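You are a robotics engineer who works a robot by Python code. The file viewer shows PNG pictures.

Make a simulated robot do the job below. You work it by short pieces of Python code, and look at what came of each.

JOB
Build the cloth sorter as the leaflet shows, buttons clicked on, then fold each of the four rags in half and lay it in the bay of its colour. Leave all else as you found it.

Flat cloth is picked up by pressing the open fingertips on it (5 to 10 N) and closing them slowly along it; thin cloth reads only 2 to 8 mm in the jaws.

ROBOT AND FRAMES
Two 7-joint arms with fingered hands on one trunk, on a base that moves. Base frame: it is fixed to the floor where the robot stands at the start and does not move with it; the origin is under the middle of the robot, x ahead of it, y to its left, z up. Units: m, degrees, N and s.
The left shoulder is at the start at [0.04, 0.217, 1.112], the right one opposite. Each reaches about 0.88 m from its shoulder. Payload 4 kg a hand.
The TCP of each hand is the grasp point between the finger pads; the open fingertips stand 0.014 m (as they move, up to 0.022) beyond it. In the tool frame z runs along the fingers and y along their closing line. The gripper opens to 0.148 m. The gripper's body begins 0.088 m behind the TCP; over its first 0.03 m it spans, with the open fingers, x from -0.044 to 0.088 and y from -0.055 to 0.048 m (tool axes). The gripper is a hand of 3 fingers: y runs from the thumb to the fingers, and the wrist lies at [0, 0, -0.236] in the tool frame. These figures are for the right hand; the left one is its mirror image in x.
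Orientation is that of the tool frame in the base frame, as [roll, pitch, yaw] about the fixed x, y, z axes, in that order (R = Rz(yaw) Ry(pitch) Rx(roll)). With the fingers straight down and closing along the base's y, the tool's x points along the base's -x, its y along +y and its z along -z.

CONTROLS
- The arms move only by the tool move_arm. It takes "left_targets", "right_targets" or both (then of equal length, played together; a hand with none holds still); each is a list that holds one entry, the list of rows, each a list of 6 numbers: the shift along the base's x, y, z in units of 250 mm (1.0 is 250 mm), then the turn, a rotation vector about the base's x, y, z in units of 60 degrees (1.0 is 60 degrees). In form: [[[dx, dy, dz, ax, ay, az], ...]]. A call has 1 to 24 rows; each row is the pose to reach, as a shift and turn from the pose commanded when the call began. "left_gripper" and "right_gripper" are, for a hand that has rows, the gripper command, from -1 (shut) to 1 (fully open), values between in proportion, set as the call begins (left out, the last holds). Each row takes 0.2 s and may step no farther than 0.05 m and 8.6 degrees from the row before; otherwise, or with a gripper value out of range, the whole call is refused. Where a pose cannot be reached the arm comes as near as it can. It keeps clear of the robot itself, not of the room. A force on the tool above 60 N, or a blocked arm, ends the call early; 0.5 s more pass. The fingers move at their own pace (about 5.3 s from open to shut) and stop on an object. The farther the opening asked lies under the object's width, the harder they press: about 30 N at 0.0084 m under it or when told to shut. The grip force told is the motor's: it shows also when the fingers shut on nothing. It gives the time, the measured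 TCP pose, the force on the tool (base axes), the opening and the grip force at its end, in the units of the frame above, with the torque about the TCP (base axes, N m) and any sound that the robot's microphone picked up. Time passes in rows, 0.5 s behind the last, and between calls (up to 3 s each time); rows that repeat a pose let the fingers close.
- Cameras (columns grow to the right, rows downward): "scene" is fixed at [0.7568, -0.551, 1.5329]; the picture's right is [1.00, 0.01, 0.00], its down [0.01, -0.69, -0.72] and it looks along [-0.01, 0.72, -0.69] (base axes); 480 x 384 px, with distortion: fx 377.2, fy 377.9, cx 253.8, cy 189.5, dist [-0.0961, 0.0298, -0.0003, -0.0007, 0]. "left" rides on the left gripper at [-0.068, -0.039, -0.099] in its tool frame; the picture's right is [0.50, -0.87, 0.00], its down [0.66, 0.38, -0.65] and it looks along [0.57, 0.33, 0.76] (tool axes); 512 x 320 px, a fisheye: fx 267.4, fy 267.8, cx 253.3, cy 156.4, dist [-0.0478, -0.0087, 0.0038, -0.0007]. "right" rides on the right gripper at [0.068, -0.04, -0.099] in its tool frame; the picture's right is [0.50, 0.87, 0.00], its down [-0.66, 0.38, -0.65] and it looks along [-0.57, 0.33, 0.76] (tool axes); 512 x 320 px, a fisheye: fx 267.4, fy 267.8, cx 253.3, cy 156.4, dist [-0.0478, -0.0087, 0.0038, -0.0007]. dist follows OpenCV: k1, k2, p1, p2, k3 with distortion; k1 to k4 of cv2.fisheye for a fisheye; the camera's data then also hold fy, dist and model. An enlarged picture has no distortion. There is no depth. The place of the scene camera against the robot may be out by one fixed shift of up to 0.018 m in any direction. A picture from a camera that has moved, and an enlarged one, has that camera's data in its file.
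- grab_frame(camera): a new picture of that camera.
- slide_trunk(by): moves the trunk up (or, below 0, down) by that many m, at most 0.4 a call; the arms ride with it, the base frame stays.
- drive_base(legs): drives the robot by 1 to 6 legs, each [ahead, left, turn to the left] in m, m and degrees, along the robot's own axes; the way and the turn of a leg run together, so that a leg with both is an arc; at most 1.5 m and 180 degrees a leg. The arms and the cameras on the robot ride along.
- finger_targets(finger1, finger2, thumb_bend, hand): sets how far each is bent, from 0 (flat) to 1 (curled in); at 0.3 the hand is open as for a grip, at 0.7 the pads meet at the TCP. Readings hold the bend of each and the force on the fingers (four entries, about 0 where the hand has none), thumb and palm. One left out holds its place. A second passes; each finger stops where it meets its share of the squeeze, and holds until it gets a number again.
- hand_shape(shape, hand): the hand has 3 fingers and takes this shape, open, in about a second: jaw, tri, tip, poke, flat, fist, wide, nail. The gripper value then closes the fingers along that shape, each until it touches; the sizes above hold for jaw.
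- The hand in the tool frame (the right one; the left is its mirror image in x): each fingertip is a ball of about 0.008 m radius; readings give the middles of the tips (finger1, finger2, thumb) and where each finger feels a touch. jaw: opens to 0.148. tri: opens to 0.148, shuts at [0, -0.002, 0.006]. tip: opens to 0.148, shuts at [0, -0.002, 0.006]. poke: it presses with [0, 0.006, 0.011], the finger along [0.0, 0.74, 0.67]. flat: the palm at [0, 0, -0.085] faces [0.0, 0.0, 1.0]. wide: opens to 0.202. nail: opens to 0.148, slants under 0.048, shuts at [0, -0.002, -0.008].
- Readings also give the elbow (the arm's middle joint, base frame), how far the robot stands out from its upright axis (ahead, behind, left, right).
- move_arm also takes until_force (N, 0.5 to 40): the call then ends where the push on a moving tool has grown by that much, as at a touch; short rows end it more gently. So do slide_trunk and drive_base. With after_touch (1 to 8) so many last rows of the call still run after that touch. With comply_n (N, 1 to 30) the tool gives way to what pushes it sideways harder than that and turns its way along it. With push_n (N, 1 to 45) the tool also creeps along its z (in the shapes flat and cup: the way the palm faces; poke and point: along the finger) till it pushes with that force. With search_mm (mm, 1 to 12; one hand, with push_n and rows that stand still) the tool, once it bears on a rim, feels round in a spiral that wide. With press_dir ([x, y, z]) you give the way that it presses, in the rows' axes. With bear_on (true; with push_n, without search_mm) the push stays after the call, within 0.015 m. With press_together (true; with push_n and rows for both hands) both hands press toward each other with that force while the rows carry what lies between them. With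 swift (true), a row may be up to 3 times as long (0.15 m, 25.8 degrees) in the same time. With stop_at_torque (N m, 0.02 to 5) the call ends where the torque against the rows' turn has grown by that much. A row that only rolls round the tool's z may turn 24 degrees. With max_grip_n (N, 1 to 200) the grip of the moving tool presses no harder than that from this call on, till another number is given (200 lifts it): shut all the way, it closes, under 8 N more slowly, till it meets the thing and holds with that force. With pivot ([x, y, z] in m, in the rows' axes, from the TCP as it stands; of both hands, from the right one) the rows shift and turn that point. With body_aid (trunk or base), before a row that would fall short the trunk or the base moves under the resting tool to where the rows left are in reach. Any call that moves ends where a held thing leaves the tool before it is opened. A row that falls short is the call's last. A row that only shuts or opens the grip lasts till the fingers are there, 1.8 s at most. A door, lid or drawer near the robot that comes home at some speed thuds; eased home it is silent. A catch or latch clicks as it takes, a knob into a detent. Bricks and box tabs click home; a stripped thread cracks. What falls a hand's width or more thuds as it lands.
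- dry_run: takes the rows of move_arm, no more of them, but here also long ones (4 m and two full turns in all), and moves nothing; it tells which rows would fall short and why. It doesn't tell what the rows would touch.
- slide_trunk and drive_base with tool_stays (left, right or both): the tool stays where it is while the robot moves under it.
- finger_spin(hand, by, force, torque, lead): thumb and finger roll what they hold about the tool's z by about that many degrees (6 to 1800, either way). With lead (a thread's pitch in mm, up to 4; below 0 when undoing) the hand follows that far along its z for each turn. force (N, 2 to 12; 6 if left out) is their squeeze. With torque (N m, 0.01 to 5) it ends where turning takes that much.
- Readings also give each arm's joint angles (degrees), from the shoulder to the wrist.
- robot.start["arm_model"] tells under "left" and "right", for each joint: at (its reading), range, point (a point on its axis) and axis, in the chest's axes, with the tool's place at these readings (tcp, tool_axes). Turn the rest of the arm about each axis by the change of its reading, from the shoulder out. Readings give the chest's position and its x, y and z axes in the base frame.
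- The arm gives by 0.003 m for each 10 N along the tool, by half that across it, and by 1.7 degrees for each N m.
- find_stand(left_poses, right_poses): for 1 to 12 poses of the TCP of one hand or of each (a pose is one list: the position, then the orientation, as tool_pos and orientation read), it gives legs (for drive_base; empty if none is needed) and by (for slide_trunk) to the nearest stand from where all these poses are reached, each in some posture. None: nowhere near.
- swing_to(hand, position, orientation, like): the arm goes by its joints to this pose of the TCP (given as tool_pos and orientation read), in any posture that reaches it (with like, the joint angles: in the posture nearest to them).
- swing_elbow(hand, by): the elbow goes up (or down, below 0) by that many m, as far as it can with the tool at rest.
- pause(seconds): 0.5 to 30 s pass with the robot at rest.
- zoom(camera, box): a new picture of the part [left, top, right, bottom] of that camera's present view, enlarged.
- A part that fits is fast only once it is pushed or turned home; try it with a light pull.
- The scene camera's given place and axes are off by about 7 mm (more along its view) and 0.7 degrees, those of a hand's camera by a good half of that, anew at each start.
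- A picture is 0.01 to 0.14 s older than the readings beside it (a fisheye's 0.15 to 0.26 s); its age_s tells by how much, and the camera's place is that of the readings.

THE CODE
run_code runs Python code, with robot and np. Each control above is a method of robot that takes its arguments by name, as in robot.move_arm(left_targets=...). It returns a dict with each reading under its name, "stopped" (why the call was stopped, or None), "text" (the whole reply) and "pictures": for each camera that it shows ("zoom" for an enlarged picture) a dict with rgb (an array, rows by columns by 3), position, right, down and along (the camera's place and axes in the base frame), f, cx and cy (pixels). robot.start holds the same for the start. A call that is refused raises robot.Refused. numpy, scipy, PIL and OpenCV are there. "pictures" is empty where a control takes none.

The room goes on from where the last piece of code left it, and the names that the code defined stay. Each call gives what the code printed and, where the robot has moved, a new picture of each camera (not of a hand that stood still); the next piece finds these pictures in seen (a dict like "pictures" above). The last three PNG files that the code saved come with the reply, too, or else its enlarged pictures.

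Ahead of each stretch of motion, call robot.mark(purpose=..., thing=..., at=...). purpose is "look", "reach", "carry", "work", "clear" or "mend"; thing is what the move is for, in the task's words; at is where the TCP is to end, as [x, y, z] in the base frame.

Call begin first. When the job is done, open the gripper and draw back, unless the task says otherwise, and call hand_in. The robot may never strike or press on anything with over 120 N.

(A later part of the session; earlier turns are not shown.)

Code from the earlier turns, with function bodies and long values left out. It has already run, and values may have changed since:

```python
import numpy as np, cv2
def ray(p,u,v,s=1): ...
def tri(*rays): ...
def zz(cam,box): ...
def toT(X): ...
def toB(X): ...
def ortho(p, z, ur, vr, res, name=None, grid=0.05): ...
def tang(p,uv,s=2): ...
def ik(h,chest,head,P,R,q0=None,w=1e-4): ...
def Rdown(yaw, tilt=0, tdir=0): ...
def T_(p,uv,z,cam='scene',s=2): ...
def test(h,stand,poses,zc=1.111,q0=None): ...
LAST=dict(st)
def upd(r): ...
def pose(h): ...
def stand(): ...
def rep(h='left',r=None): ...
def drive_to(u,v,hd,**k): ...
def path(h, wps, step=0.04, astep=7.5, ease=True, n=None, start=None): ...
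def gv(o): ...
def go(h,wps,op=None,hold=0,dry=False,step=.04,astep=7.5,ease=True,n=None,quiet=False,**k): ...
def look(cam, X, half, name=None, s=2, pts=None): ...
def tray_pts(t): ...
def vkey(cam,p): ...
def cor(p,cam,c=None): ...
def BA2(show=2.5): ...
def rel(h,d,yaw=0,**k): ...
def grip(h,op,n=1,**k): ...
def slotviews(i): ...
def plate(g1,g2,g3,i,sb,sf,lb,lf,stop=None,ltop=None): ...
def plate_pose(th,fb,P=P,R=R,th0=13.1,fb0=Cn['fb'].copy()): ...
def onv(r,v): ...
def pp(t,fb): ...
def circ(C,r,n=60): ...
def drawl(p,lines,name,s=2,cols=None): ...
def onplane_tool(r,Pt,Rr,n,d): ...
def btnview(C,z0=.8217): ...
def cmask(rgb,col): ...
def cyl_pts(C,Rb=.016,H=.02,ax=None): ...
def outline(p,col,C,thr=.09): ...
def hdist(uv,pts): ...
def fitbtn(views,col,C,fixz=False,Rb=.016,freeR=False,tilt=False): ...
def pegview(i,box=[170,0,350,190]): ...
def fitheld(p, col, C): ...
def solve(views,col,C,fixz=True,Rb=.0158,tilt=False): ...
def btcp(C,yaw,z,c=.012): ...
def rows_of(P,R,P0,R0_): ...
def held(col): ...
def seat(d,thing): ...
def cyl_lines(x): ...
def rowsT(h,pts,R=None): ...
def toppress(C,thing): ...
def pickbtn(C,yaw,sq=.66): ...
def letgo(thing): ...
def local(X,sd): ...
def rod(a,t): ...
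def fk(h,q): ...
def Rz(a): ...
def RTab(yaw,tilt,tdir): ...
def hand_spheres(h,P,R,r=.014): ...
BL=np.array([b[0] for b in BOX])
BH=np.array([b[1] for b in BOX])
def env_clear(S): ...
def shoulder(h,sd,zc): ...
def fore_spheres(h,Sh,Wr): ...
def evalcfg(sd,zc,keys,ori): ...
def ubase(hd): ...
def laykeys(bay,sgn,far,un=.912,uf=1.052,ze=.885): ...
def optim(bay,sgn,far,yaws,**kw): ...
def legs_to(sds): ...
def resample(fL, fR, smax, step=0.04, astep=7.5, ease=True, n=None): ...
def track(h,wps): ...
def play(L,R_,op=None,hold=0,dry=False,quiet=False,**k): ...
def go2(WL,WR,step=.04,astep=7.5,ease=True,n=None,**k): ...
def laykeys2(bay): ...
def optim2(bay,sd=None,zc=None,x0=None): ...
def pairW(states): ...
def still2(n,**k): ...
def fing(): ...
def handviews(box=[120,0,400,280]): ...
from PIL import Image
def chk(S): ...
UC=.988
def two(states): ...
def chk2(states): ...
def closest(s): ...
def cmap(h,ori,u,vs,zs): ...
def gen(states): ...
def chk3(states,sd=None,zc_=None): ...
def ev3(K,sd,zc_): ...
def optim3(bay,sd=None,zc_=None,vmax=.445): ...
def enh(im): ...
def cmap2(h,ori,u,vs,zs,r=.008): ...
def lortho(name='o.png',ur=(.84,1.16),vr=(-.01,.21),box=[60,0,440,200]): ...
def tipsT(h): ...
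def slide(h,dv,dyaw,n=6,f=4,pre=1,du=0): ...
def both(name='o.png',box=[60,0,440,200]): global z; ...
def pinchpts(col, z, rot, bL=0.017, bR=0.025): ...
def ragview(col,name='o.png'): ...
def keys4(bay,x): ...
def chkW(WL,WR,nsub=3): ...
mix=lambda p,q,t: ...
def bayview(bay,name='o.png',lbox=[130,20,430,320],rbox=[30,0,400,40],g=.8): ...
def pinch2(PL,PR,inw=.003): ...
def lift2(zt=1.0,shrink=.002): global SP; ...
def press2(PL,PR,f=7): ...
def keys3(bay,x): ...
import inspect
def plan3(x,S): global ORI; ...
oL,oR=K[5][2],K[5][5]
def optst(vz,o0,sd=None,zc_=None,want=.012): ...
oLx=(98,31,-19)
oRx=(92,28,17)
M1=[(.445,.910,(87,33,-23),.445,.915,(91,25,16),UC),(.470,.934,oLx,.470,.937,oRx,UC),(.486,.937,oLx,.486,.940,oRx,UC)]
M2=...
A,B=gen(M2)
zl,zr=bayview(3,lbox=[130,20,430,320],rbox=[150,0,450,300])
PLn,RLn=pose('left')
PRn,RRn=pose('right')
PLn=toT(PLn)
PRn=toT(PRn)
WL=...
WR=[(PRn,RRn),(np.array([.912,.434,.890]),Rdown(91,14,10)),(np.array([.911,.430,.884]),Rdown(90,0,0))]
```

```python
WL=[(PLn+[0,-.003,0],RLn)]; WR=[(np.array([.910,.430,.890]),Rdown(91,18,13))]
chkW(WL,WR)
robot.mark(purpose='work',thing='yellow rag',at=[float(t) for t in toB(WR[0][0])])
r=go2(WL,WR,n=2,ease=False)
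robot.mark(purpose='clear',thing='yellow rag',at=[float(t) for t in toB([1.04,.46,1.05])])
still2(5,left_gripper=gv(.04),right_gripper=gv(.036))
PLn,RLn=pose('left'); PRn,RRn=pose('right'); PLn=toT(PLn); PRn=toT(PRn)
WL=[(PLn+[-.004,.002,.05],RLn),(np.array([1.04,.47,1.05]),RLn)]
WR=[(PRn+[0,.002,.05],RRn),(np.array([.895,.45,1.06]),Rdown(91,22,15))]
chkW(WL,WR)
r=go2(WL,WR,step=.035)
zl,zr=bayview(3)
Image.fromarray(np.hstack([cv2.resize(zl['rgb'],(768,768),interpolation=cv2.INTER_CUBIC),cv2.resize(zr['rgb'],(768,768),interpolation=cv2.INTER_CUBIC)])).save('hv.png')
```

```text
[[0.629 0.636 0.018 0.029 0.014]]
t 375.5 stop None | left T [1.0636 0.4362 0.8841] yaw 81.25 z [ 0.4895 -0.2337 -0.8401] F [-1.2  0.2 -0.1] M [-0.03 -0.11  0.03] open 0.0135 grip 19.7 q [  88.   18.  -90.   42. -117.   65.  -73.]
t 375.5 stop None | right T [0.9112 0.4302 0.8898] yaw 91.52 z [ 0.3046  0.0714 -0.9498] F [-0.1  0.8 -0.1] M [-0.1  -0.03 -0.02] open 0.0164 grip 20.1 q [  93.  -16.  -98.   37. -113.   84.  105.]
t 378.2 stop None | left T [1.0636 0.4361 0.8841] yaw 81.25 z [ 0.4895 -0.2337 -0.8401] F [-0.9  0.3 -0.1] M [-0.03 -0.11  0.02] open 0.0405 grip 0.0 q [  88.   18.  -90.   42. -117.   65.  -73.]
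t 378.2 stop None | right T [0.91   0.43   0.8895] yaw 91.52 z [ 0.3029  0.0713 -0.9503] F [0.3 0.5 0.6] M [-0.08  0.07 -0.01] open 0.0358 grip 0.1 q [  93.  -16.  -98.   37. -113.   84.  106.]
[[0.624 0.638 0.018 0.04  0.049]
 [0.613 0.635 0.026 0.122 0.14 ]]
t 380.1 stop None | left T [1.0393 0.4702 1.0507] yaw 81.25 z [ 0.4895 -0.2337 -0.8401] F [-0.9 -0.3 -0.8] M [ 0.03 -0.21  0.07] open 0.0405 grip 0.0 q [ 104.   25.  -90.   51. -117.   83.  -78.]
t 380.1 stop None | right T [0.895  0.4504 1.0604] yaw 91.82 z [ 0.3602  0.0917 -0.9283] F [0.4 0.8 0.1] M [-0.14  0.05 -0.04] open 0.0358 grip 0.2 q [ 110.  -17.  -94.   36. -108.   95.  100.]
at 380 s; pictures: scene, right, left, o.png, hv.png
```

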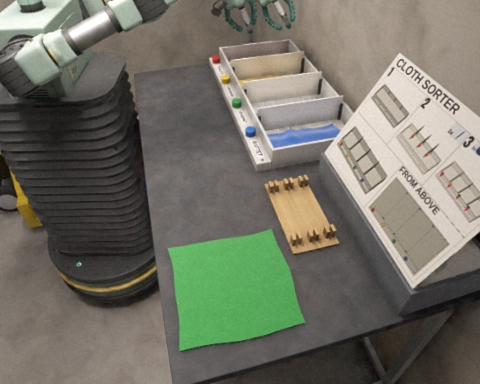

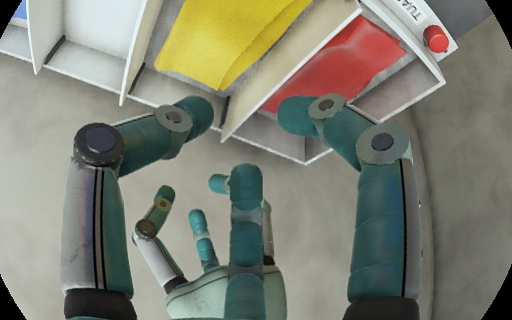

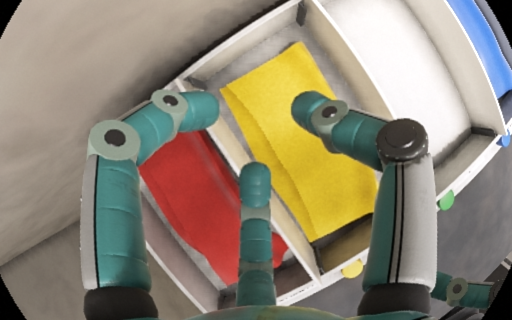

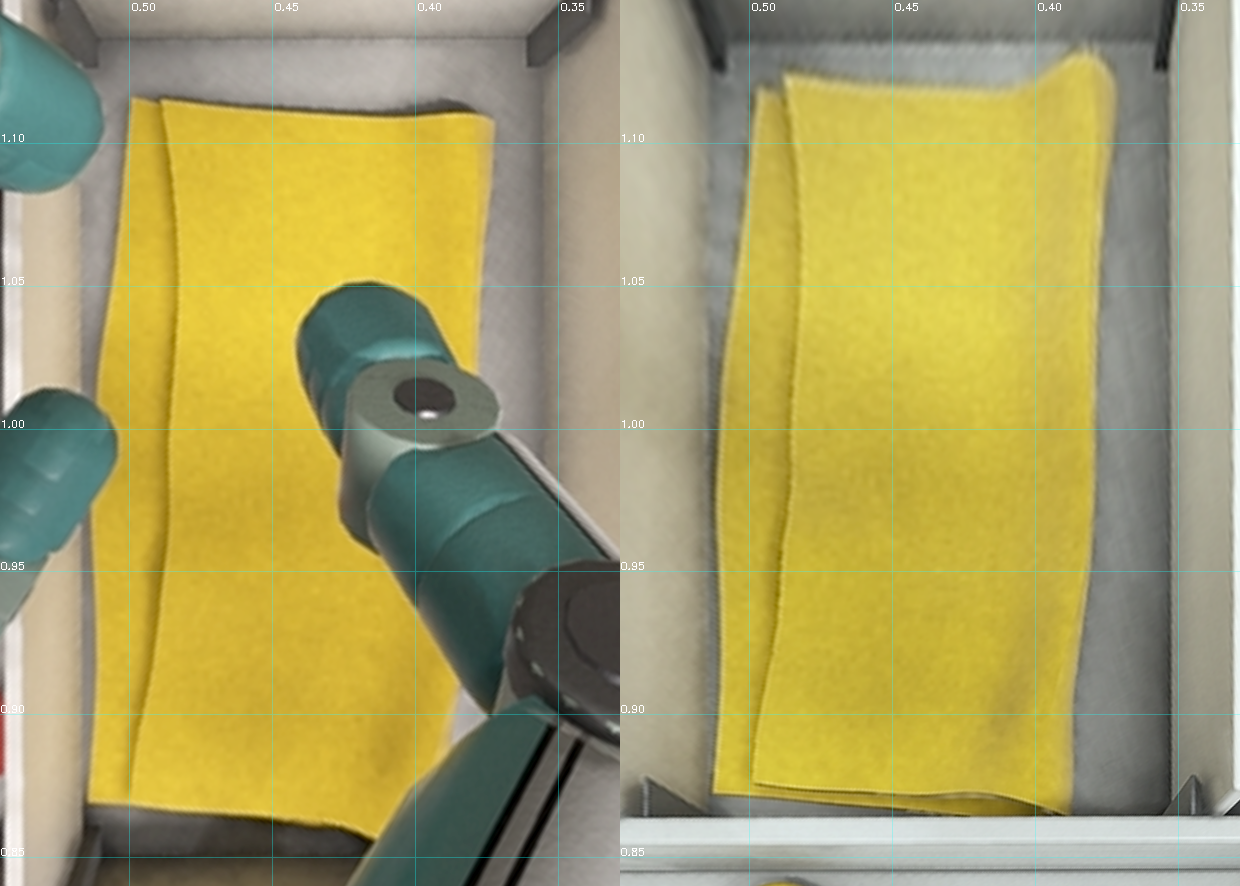

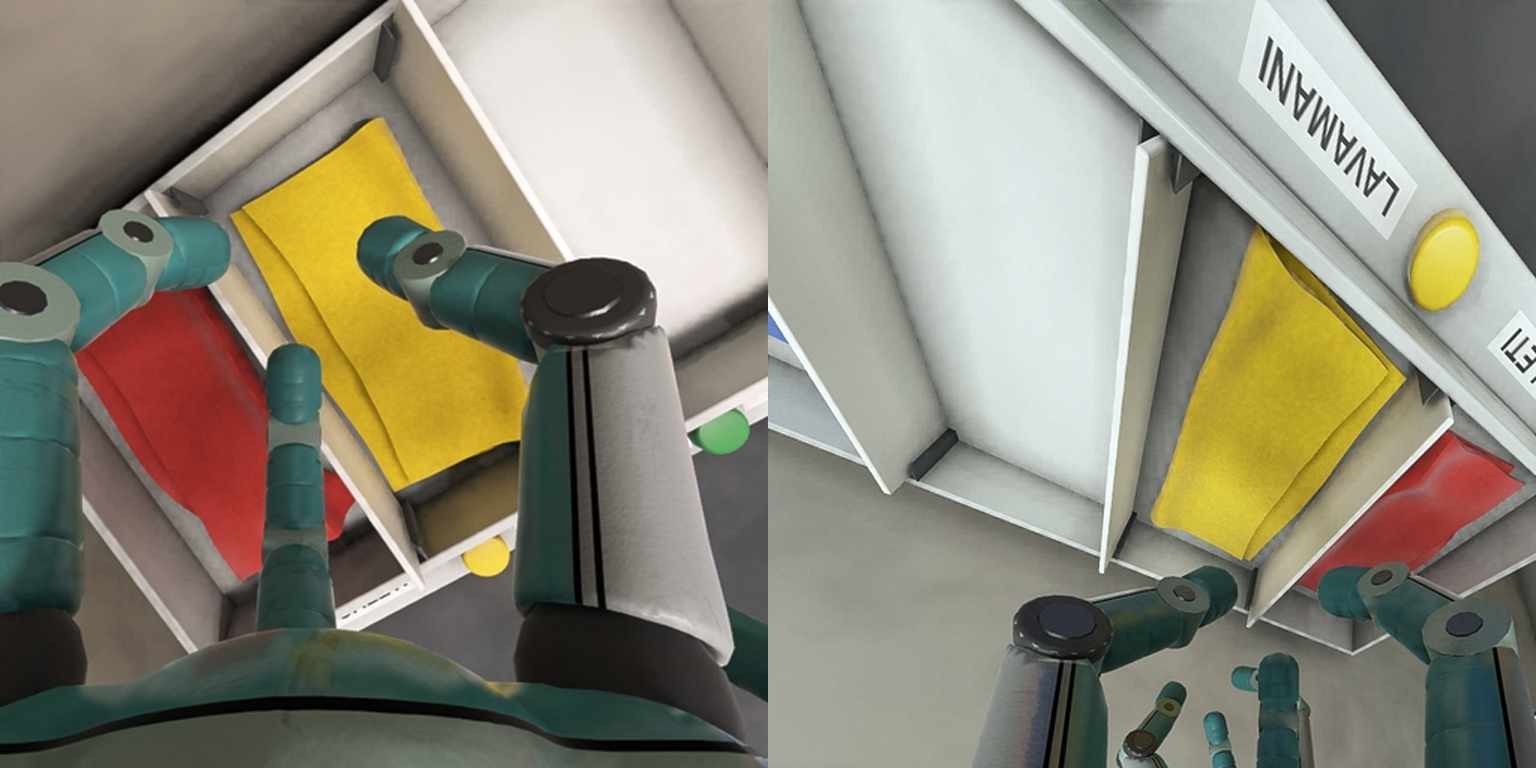

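```python
print(np.c_[BL,BH].round(3))
ps=robot.start['pictures']
ims=[ps[c]['rgb'] for c in ('left','right')]
Image.fromarray(np.vstack([cv2.resize(i,None,fx=2,fy=2,interpolation=cv2.INTER_CUBIC) for i in ims])).save('st.png')
z=look('scene',[.648,-.328,.824],75)
im=ortho(cor(z,'scene'),.824,(.48,.82),(-.50,-.16),.0005); Image.fromarray(im).save('o.png')
print(LAST['text'])
```

```text
[[ 0.842  0.008  0.82   0.85   0.693  0.89 ]
 [ 1.139  0.008  0.82   1.146  0.693  0.89 ]
 [ 0.842  0.008  0.82   1.146  0.015  0.89 ]
 [ 0.842  0.686  0.82   1.146  0.693  0.89 ]
 [ 0.798  0.008  0.82   0.842  0.693  0.85 ]
 [ 0.957 -0.5    0.82   1.3   -0.06   0.91 ]
 [ 0.851  0.18   0.82   1.138  0.186  0.913]
 [ 0.851  0.348  0.82   1.138  0.354  0.913]
 [ 0.851  0.515  0.82   1.138  0.521  0.913]
 [ 0.803  0.128  0.85   0.835  0.16   0.872]
 [ 0.803  0.296  0.85   0.835  0.328  0.872]
 [ 0.803  0.463  0.85   0.835  0.495  0.872]
 [ 0.803  0.631  0.85   0.835  0.663  0.872]]
time: 380.1
left_tool_pos: [0.8617, 0.7475, 1.0507]
left_orientation: [-167.7, 30.7, -165.8]
left_ft_force: [-0.8, -0.6, -0.8]
left_wrist_torque: [0.09, -0.19, 0.07]
left_opening: 0.0405
left_finger_force: 0.0
left_shape: jaw
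left_bend: [0.59, 0.59, 0.59]
left_finger forces: [0.1, 0.0, 0.0, 0.1, 0.0, 0.2]
left_fingertips: [[-0.0253, 0.0141, 0.0054], [0.0242, 0.0147, 0.0057], [0.0003, -0.0281, 0.0066]]
left_joint angles: [103.8, 24.8, -90.4, 51.3, -116.6, 83.1, -77.9]
left_elbow: [0.47, 0.851, 1.192]
right_tool_pos: [0.729, 0.6873, 1.0604]
right_orientation: [174.7, 21.2, -163.5]
right_ft_force: [0.1, 0.9, 0.1]
right_wrist_torque: [-0.15, 0.01, -0.04]
right_opening: 0.0358
right_finger_force: 0.2
right_shape: jaw
right_bend: [0.6, 0.6, 0.61]
right_finger forces: [0.1, 0.1, 0.0, 0.1, 0.0, 0.1]
right_fingertips: [[0.0227, 0.0127, 0.0058], [-0.0225, 0.0121, 0.0055], [-0.0002, -0.0259, 0.0055]]
right_joint angles: [110.4, -17.1, -94.4, 36.1, -108.5, 95.4, 100.5]
right_elbow: [0.474, 0.428, 1.227]
left joints allow a turn about the tool's z of: [90.0, -270.0]
right joints allow a turn about the tool's z of: [70.0, -170.0]
trunk travel left (down, up): [-0.281, 0.224]
robot x, y, heading: [0.1102, 0.4936, 2.5]
stands out: [0.8, 0.28, 0.41, 0.28]
chest position: [0.1172, 0.4941, 1.1095]
chest axes: [[0.999, 0.0446, -0.0054], [-0.0446, 0.999, -0.0017], [0.0054, 0.002, 1.0]]
at 380 s; pictures: st.png, o.png
```

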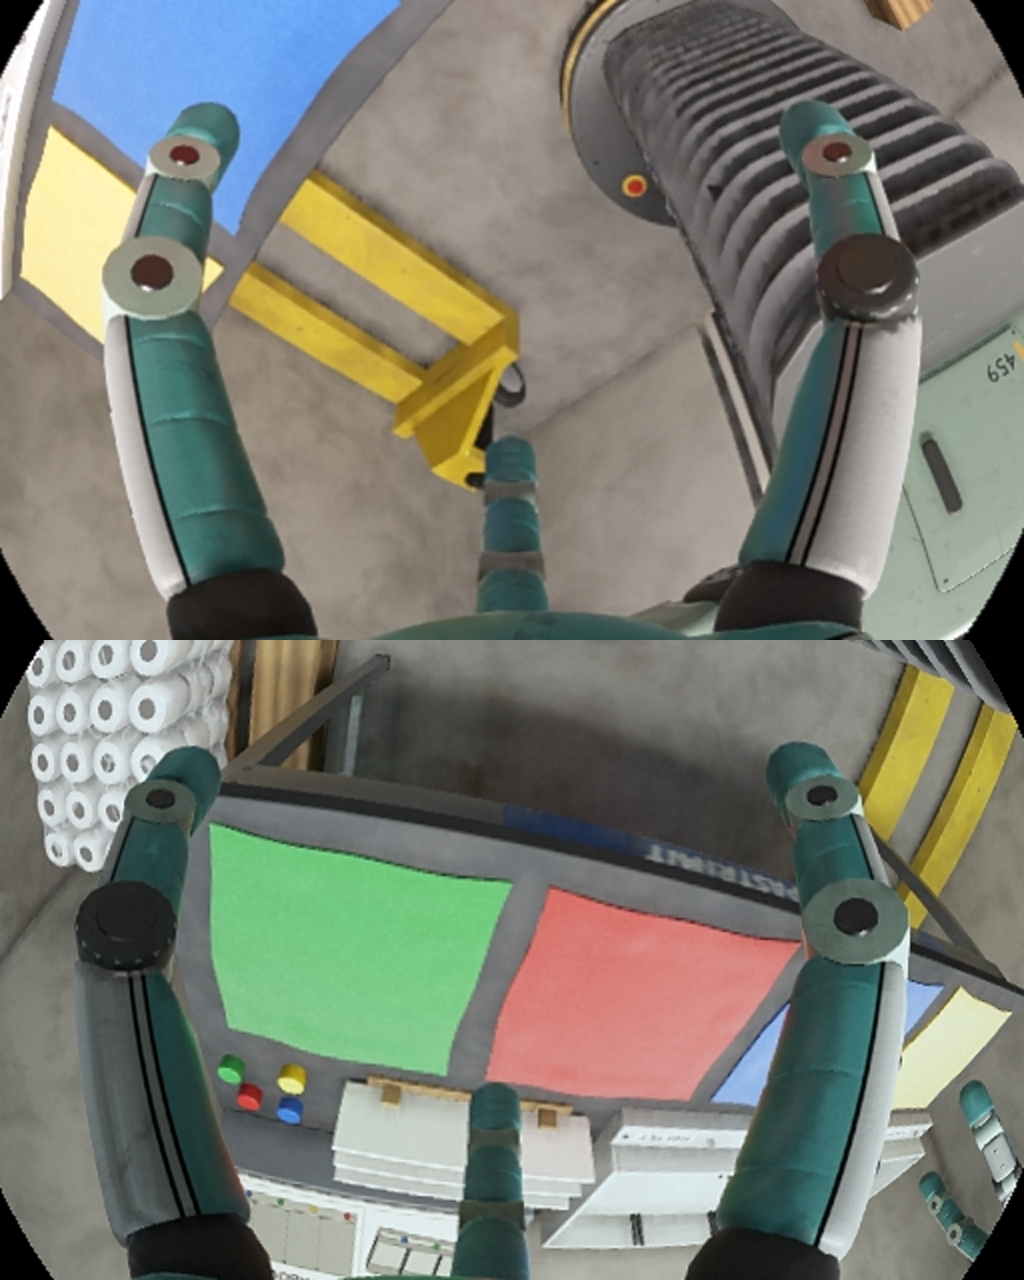

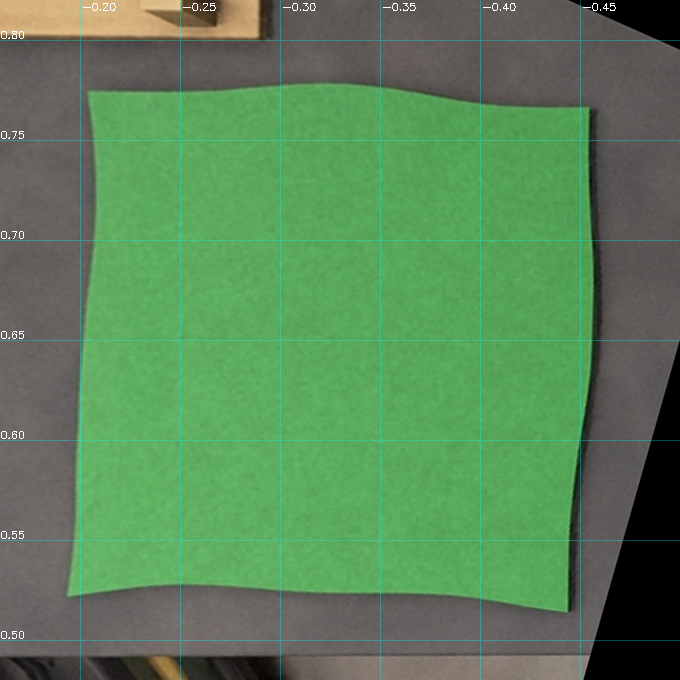

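```python
sdG=np.array([.228,-.215,-14.1]); off=np.r_[stand()[:2]-sdG[:2],0]
rot=-2.0; eG=np.array([-np.sin(np.radians(rot)),np.cos(np.radians(rot)),0]); cG=np.array([.606,-.324,1.0])
PLg=cG+eG*.078; PRg=cG-eG*.078; RG=Rdown(180+rot)
SP=.156; ORI={'left':(84,33,-25),'right':(91,22,15)}
A,B=pairW([([.86,.44,1.07],18,.75),([.73,.385,1.05],55,.3)])
WL=A+[(PLg+off,RG)]; WR=B+[(PRg+off,RG)]
chkW(WL,WR); go2(WL,WR,dry=True)
go2(WL+[(np.r_[(PLg+off)[:2],.843],RG)],WR+[(np.r_[(PRg+off)[:2],.843],RG)],dry=True)
legs=legs_to([sdG]); print(legs)
```

```text
[[0.552 0.552 0.04  0.144 0.161]
 [0.474 0.474 0.049 0.151 0.193]
 [0.392 0.411 0.046 0.198 0.199]]
15 rows: ['every row is in reach']
19 rows: ['every row is in reach']
min clearance table, jack, pallet [0.02  0.028 0.08 ]
[[0.14188240339706656, -0.6413016062841524, 1.7763568394002505e-15]]
at 380 s; pictures: scene
```

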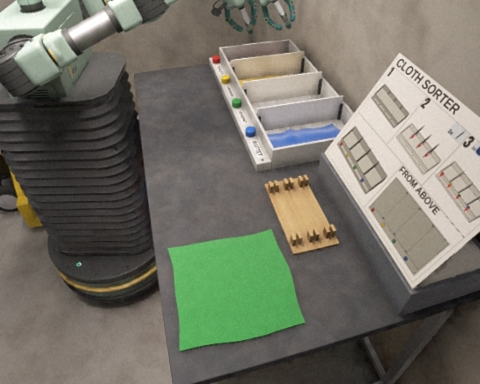

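```python
robot.mark(purpose='reach',thing='green rag',at=[float(t) for t in toB(PLg)])
r=go2(WL,WR,step=.045,astep=8,op=.026)
if not r['stopped']:
    r=upd(robot.drive_base(legs=legs_to([sdG]))); print(stand(),r['stopped']); rep('left'); rep('right')
a_=zz('left',[60,0,450,300]); b_=zz('right',[60,0,450,300]); ragview('G')
```

```text
t 384.3 stop None | left T [0.6279 0.4102 1.0002] yaw 177.90 z [ 0. -0. -1.] F [0.4 0.2 0. ] M [-0.04  0.05  0.02] open 0.0257 grip 0.0 q [  99.   23.  -75.  119. -120.  128.   64.]
t 384.3 stop None | right T [0.6227 0.2539 0.9996] yaw 178.10 z [-0.0105 -0.0014 -0.9999] F [-0.1  1.1  0.2] M [-0.17 -0.04  0.  ] open 0.0259 grip 0.0 q [116.  28. -99. 114. -99. 102.  39.]
min clearance table, jack, pallet [0.02  0.028 0.08 ]
[  0.2195  -0.2394 -14.2   ] None
t 388.5 stop None | left T [ 0.603  -0.2708  0.9997] yaw 177.90 z [-0.0016  0.0036 -1.    ] F [ 0.5  0.2 -0.4] M [-0.03  0.04  0.01] open 0.0257 grip 0.1 q [  99.   23.  -75.  119. -120.  128.   65.]
t 388.5 stop None | right T [ 0.5982 -0.4267  0.9998] yaw 178.10 z [-0.0035  0.0001 -1.    ] F [-0.2  1.3 -0.2] M [-0.23 -0.07  0.01] open 0.0259 grip 0.1 q [116.  28. -99. 114. -99. 102.  40.]
at 389 s; pictures: scene, right, left, o.png
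```

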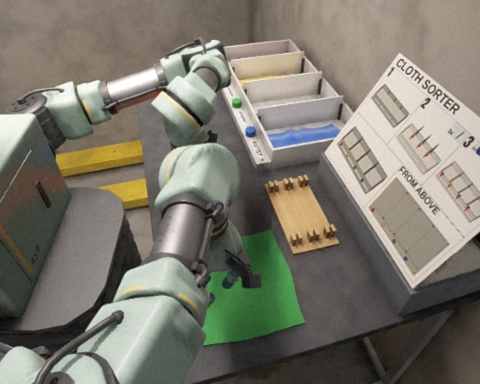

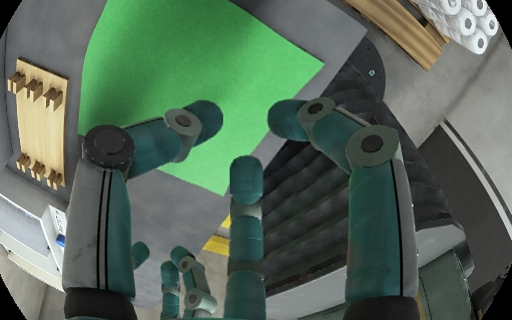

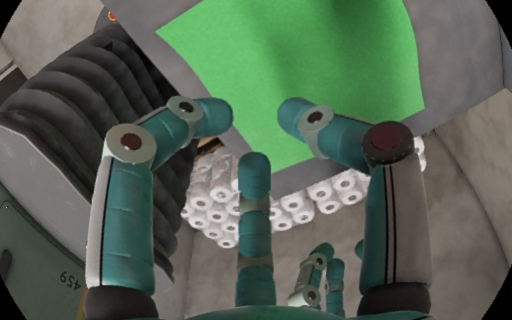

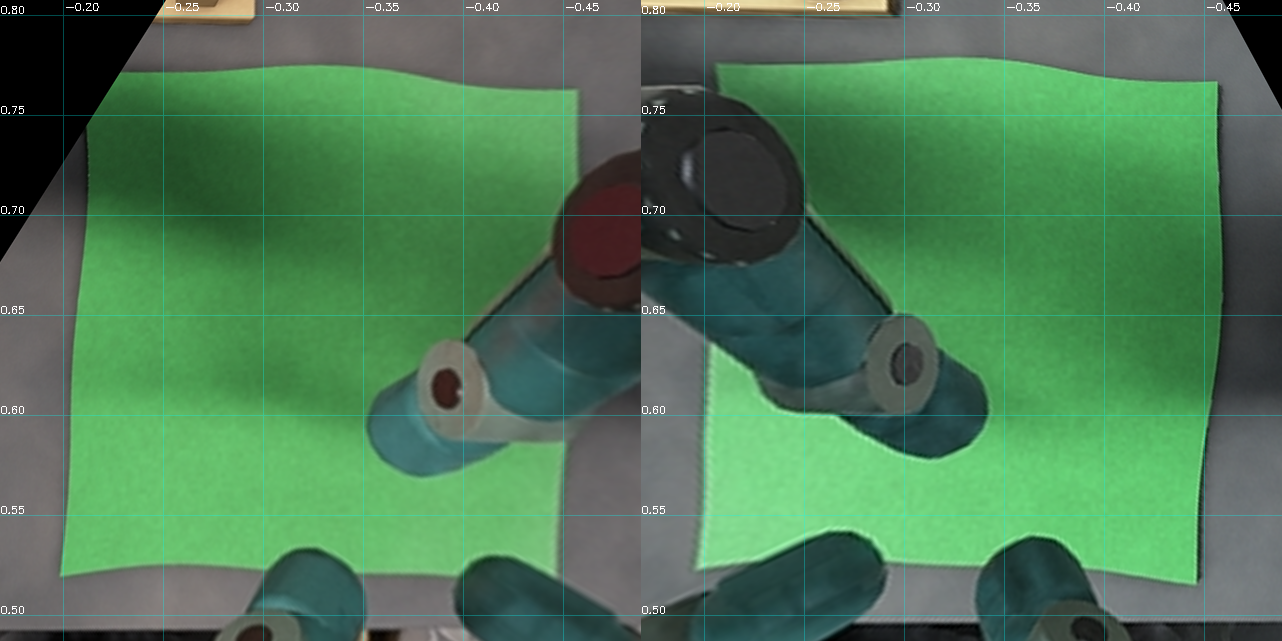

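```python
PL=np.array([.607,-.250,.853]); PR=np.array([.6015,-.406,.853]); RG=Rdown(178)
robot.mark(purpose='reach',thing='green rag',at=[float(t) for t in toB(PL)])
r=go2([(PL+[0,-.004,.05],RG),(PL,RG)],[(PR+[0,-.004,.05],RG),(PR,RG)],step=.035)
for h in ('left','right'): r=upd(robot.finger_targets(thumb_bend=.43,hand=h))
print(tipsT('left').round(4)); print(tipsT('right').round(4))
r=press2(PL,PR)
r=still2(3,push_n=9,press_dir=[0,0,-1])
for h in ('left','right'): print(h,LAST[h+'_finger forces'],tipsT(h).round(4))
```

```text
t 390.3 stop None | left T [ 0.6069 -0.2489  0.8531] yaw 177.90 z [-0.0016  0.0036 -1.    ] F [ 0.5 -0.2  0.2] M [0.03 0.07 0.02] open 0.0257 grip 0.0 q [  83.   28.  -85.  126. -134.  116.   70.]
t 390.3 stop None | right T [ 0.6015 -0.4053  0.853 ] yaw 178.10 z [-0.0035 -0.0016 -1.    ] F [0.4 0.8 0.4] M [-0.13  0.02  0.01] open 0.0259 grip 0.1 q [  99.   24. -106.  117. -114.   90.   53.]
[[ 0.5967 -0.23    0.847 ]
 [ 0.5949 -0.2662  0.8476]
 [ 0.6648 -0.2507  0.8464]]
[[ 0.5907 -0.4239  0.8468]
 [ 0.5916 -0.3872  0.8463]
 [ 0.6578 -0.4073  0.8464]]
t 393.7 stop None | left T [ 0.6061 -0.2504  0.8374] yaw 177.90 z [ 0.0001  0.0035 -1.    ] F [0.1 0.8 9.1] M [0.08 0.12 0.  ] open 0.056 grip 0.1 q [  81.   28.  -87.  125. -135.  115.   70.]
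t 393.7 stop None | right T [ 0.6013 -0.4052  0.8371] yaw 178.10 z [-0.0018 -0.0017 -1.    ] F [-0.   0.6  8.1] M [-0.21  0.06  0.02] open 0.0554 grip 0.2 q [  98.   24. -107.  117. -116.   89.   54.]
t 394.5 stop None | left T [ 0.6061 -0.2504  0.8375] yaw 177.90 z [ 0.0001  0.0035 -1.    ] F [0.4 1.  7.9] M [0.06 0.09 0.02] open 0.056 grip 0.1 q [  81.   28.  -87.  125. -135.  115.   70.]
t 394.5 stop None | right T [ 0.6013 -0.4051  0.837 ] yaw 178.00 z [-0.0018 -0.0017 -1.    ] F [-0.5  0.5  9.4] M [-0.26  0.04  0.01] open 0.0554 grip 0.0 q [  98.   24. -107.  117. -116.   89.   54.]
left [0.1, 0.0, 0.1, 0.0, 0.0, 0.0] [[ 0.5966 -0.2328  0.8324]
 [ 0.5955 -0.2684  0.8319]
 [ 0.664  -0.2522  0.8312]]
right [0.0, 0.0, 0.0, 0.0, 0.1, 0.0] [[ 0.5902 -0.4226  0.8314]
 [ 0.5923 -0.3875  0.8316]
 [ 0.6595 -0.4074  0.8308]]
at 395 s; pictures: scene, right, left
```

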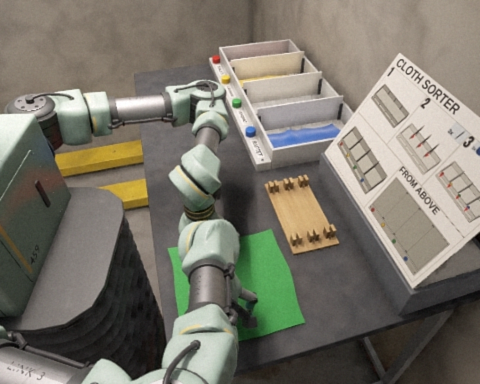

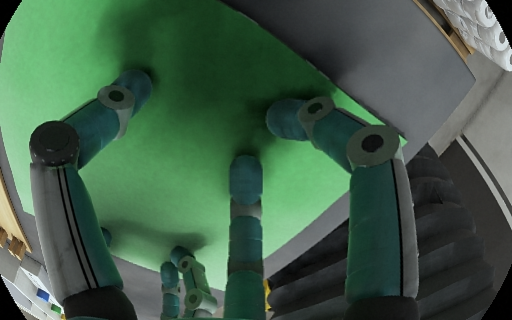

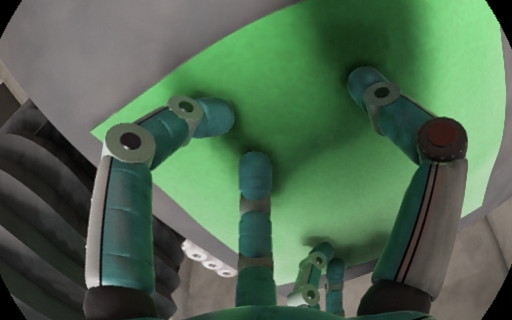

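```python
robot.mark(purpose='work',thing='green rag',at=[float(t) for t in toB(np.r_[PL[:2],.837])])
for h in ('left','right'): r=upd(robot.finger_targets(thumb_bend=.61,hand=h)); print(h,r['stopped'],LAST[h+'_bend'])
r=still2(7,push_n=8,press_dir=[0,0,-1],left_gripper=-1,right_gripper=-1,max_grip_n=20)
for h in ('left','right'): print(h,LAST[h+'_finger forces'],tipsT(h).round(4))
a_,b_=handviews([100,0,420,320])
```

```text
left None [0.63, 0.63, 0.59]
right None [0.63, 0.63, 0.6]
t 400.3 stop None | left T [ 0.6071 -0.251   0.8344] yaw 177.80 z [ 0.0035 -0.0001 -1.    ] F [-0.2 -2.   7.7] M [-0.04 -0.04 -0.01] open 0.0196 grip 20.0 q [  81.   28.  -87.  125. -136.  115.   70.]
t 400.3 stop None | right T [ 0.6018 -0.4055  0.8347] yaw 178.00 z [ 0.0052 -0.0019 -1.    ] F [ 1.4 -0.1  8.3] M [-0.13 -0.05 -0.01] open 0.0176 grip 20.0 q [  97.   24. -107.  117. -117.   89.   55.]
left [0.0, 0.1, 0.0, 0.0, 0.0, 0.0] [[ 0.6057 -0.2458  0.8334]
 [ 0.6062 -0.2554  0.832 ]
 [ 0.6227 -0.2517  0.8317]]
right [0.1, 0.0, 0.0, 0.0, 0.1, 0.0] [[ 0.5994 -0.4106  0.8324]
 [ 0.6    -0.401   0.8321]
 [ 0.6163 -0.4058  0.8312]]
at 400 s; pictures: scene, right, left, hv.png
```

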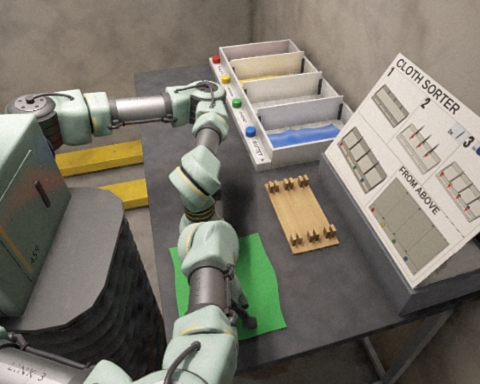

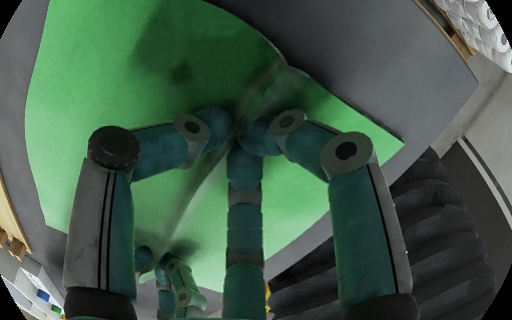

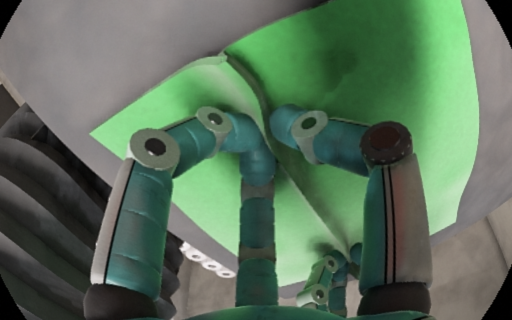

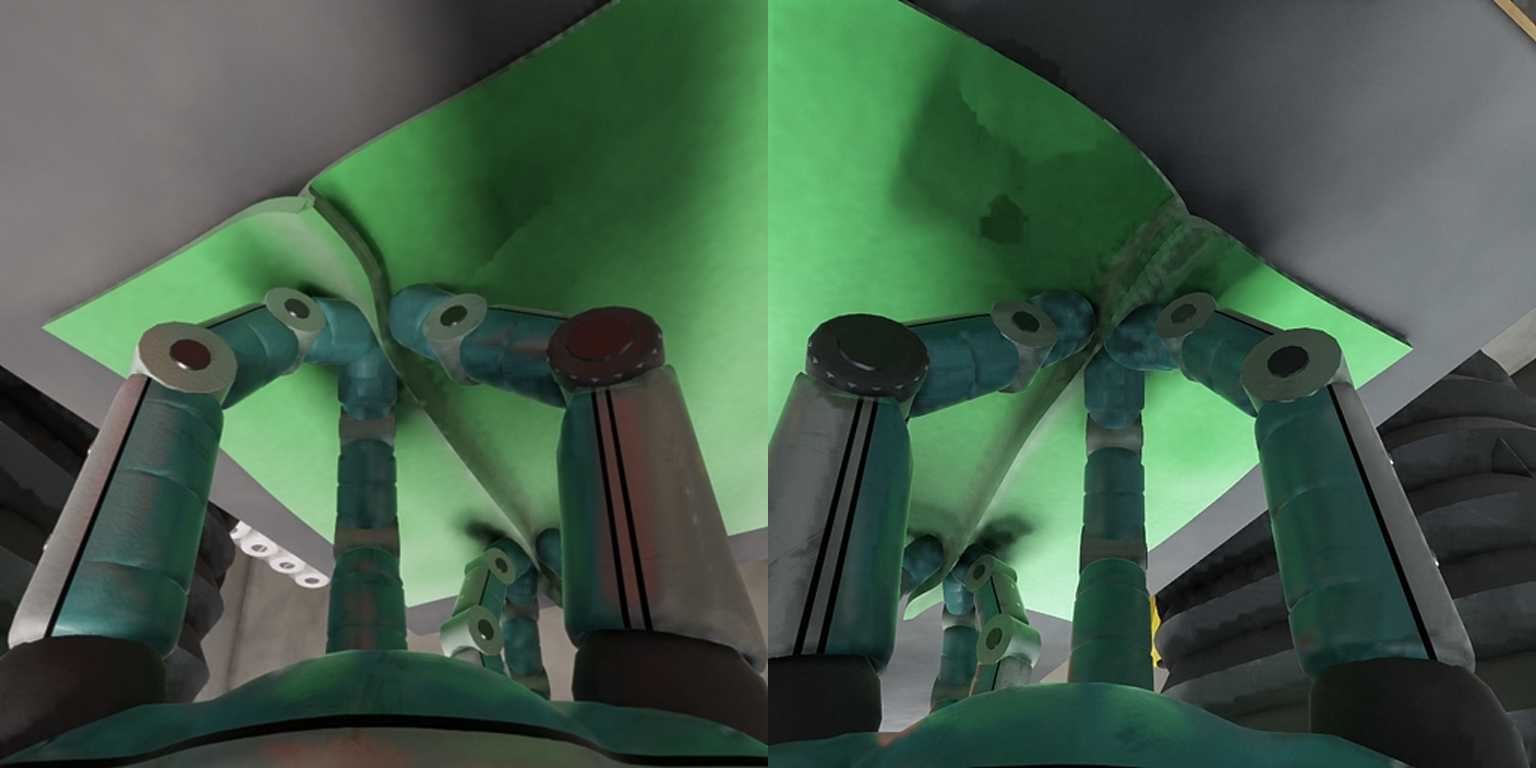

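```python
robot.mark(purpose='work',thing='green rag',at=[float(t) for t in toB(np.r_[PL[:2],1.0])])
r=lift2(1.0,shrink=.003); print(SP)
a_,b_=handviews([100,0,420,320])
look('scene',[.6,-.33,.92],70,'s.png')
```

```text
t 402.3 stop None | left T [ 0.6066 -0.2521  0.9968] yaw 177.90 z [-0.0016  0.0036 -1.    ] F [ 0.6  0.1 -1. ] M [-0.02  0.05  0.  ] open 0.0178 grip 20.1 q [  99.   26.  -76.  121. -118.  126.   64.]
t 402.3 stop None | right T [ 0.6013 -0.4041  0.997 ] yaw 178.10 z [-0.0018 -0.0017 -1.    ] F [ 0.2  0.7 -0.2] M [-0.1   0.01  0.01] open 0.0167 grip 19.6 q [ 114.   25.  -97.  113. -100.  102.   42.]
0.1516255476950688
at 403 s; pictures: scene, right, left, hv.png, s.png
```

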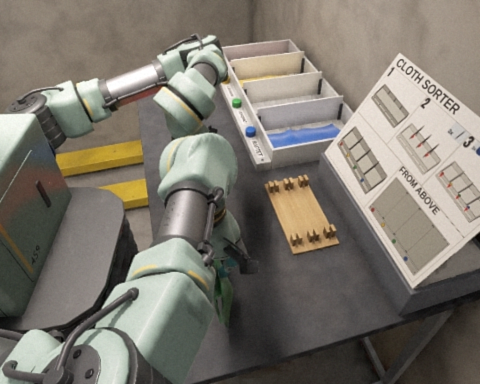

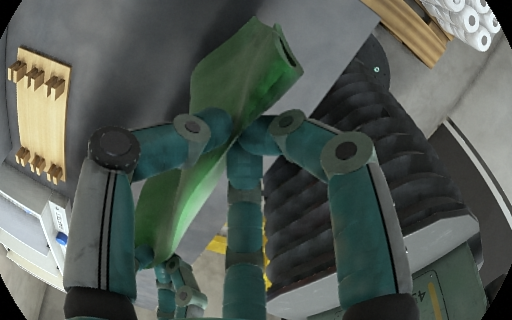

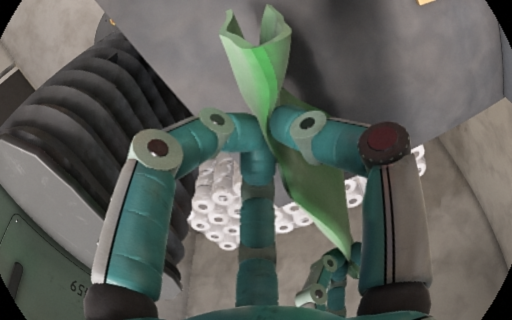

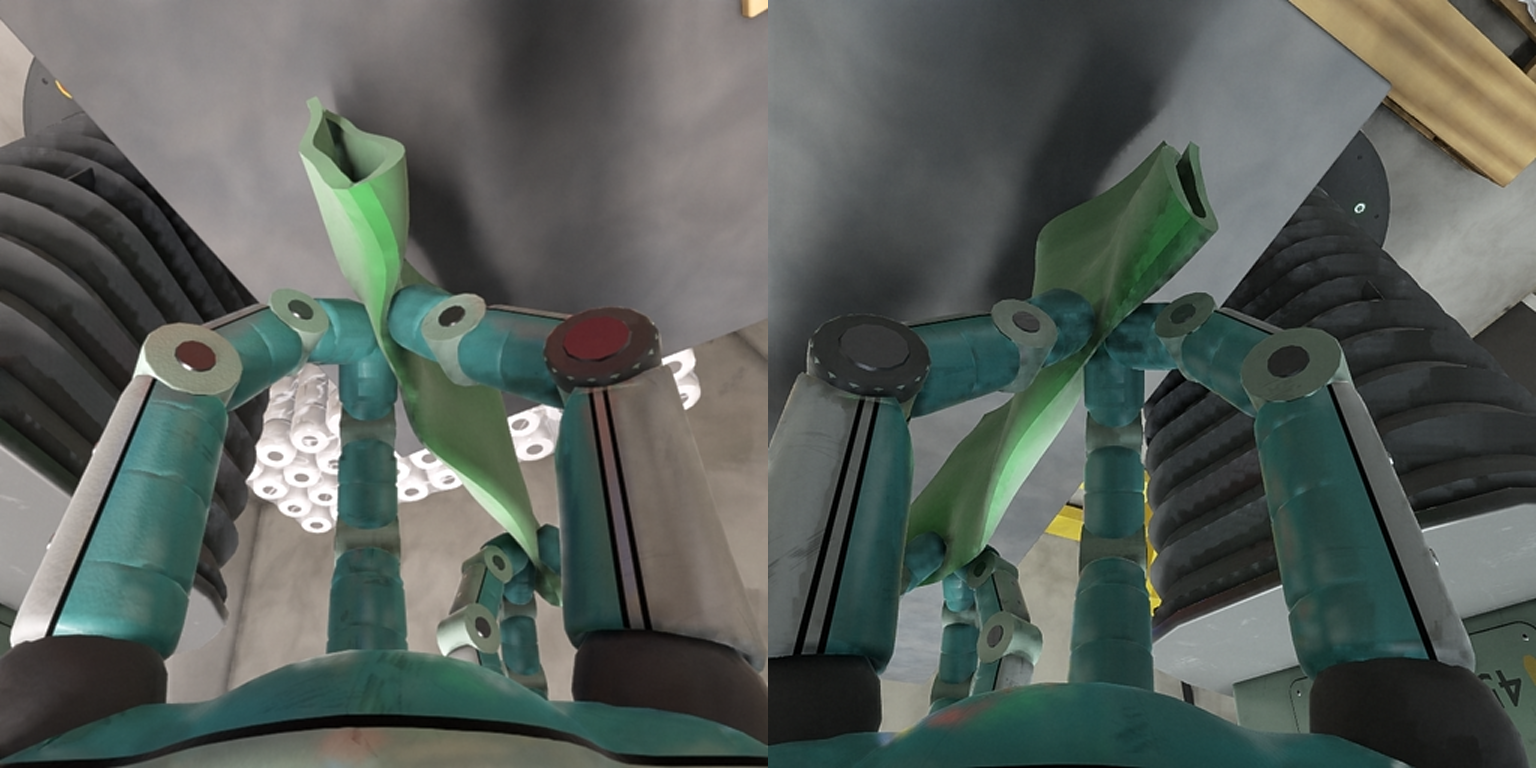

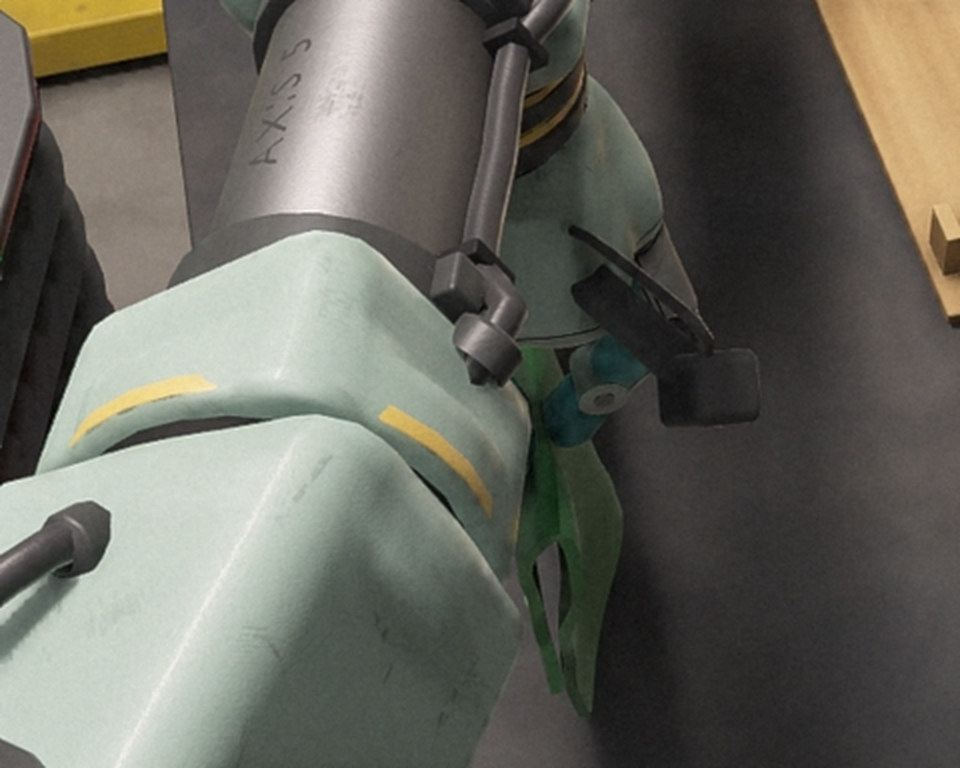

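```python
zs=look('scene',[.6,-.33,.92],70)
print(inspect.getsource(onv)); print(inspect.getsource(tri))
cs=cor(zs,'scene'); cr=cor(b_,'right'); print(zs['rgb'].shape,b_['rgb'].shape)
for uv in ((556/2,692/2),(586/2,713/2),(550/2,545/2)):
    print(onv(cs,uv,-.449))
O2=optim3(2,None,LAST['chest position'][2])
```

```text
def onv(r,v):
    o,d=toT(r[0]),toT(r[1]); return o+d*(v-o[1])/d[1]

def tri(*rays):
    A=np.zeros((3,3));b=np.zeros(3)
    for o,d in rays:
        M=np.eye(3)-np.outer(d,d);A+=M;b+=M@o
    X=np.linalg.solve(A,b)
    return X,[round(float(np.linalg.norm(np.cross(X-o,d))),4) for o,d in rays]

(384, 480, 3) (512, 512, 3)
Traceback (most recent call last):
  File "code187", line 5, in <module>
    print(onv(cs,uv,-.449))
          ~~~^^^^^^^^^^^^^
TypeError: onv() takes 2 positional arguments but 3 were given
at 406 s; pictures: 690_zoom.png
```

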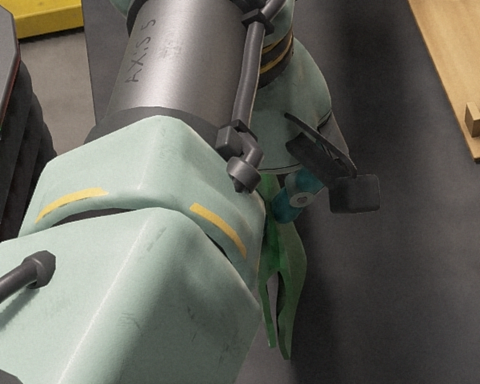

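```python
for uv,uv2 in (((273,347),((1193-768)/1.5,145/1.5)),((286,359),((1167-768)/1.5,143/1.5)),((272,272),((1208-768)/1.5,228/1.5))):
    X,e=tri(ray(cs,uv),ray(cr,uv2)); print(toT(X),e,onv(ray(cs,uv),-.449))
O2=optim3(2,None,LAST['chest position'][2])
```

```text
Traceback (most recent call last):
  File "code188", line 2, in <module>
    X,e=tri(ray(cs,uv),ray(cr,uv2)); print(toT(X),e,onv(ray(cs,uv),-.449))
            ~~~^^^^^^^
TypeError: ray() missing 1 required positional argument: 'v'
at 406 s; pictures: none, as the robot has not moved
```

```python
for uv,uv2 in (((273,347),((1193-768)/1.5,145/1.5)),((286,359),((1167-768)/1.5,143/1.5)),((272,272),((1208-768)/1.5,228/1.5))):
    X,e=tri(ray(cs,*uv),ray(cr,*uv2)); print(toT(X),e,onv(ray(cs,*uv),-.449))
O2=optim3(2,None,LAST['chest position'][2])
```

```text
[ 0.5944 -0.4489  0.9112] [0.0022, 0.0022] [ 0.5961 -0.449   0.9081]
[ 0.6    -0.4411  0.8775] [0.0054, 0.0054] [ 0.6036 -0.449   0.8863]
[ 0.6013 -0.4481  1.001 ] [0.0005, 0.0005] [ 0.6015 -0.449   1.0018]
bay 2 cost 2.7 stand [  0.239   0.304 -20.849] zc 1.111 [ -1.  28. -22.   0.  42.  22.  -7.  31. -24.   1.  26.  10.]
[[0.628 0.628 0.046 0.127 0.126]
 [0.619 0.62  0.046 0.082 0.079]
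 [0.619 0.609 0.044 0.047 0.049]
 [0.62  0.612 0.039 0.021 0.023]
 [0.623 0.623 0.032 0.02  0.021]
 [0.628 0.628 0.028 0.023 0.012]]
at 406 s; pictures: none, as the robot has not moved
```

```python
legs=legs_to([(.243,.272,-14.2)]); legs[0][1]/=1.025; print(legs)
robot.mark(purpose='carry',thing='green rag',at=[float(t) for t in toB([1.064,.39,1.005])])
r=upd(robot.drive_base(legs=legs)); print(stand(),r['stopped']); rep('left'); rep('right')
O2=optim3(2,stand(),LAST['chest position'][2])
look('scene',[.62,.2,.93],70,'s.png')
```

```text
min clearance table, jack, pallet [0.024 0.198 0.056]
[[-0.10262325020640982, 0.4892910735725214, 2.220446049250313e-15]]
[  0.2384   0.2576 -13.8   ] None
t 409.0 stop None | left T [0.6235 0.2467 0.9965] yaw 178.10 z [-0.0017  0.0018 -1.    ] F [ 0.4 -0.1 -0.6] M [-0.    0.06  0.  ] open 0.0176 grip 20.4 q [  99.   27.  -76.  121. -118.  126.   64.]
t 409.0 stop None | right T [0.6184 0.0944 0.9972] yaw 178.30 z [-0.0018 -0.0017 -1.    ] F [0.5 0.7 0.2] M [-0.08  0.05 -0.01] open 0.0167 grip 20.0 q [ 114.   25.  -97.  113. -100.  102.   42.]
bay 2 cost 3.1 stand [  0.238   0.258 -13.8  ] zc 1.111 [ -1.  33. -14.   0.  42.  21.  -9.  36. -26.   1.  23.  14.]
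[[0.628 0.628 0.031 0.126 0.126]
 [0.619 0.62  0.035 0.081 0.079]
 [0.619 0.607 0.033 0.047 0.049]
 [0.62  0.61  0.029 0.02  0.024]
 [0.623 0.622 0.025 0.018 0.023]
 [0.628 0.627 0.022 0.025 0.012]]
at 410 s; pictures: scene, right, left, s.png
```

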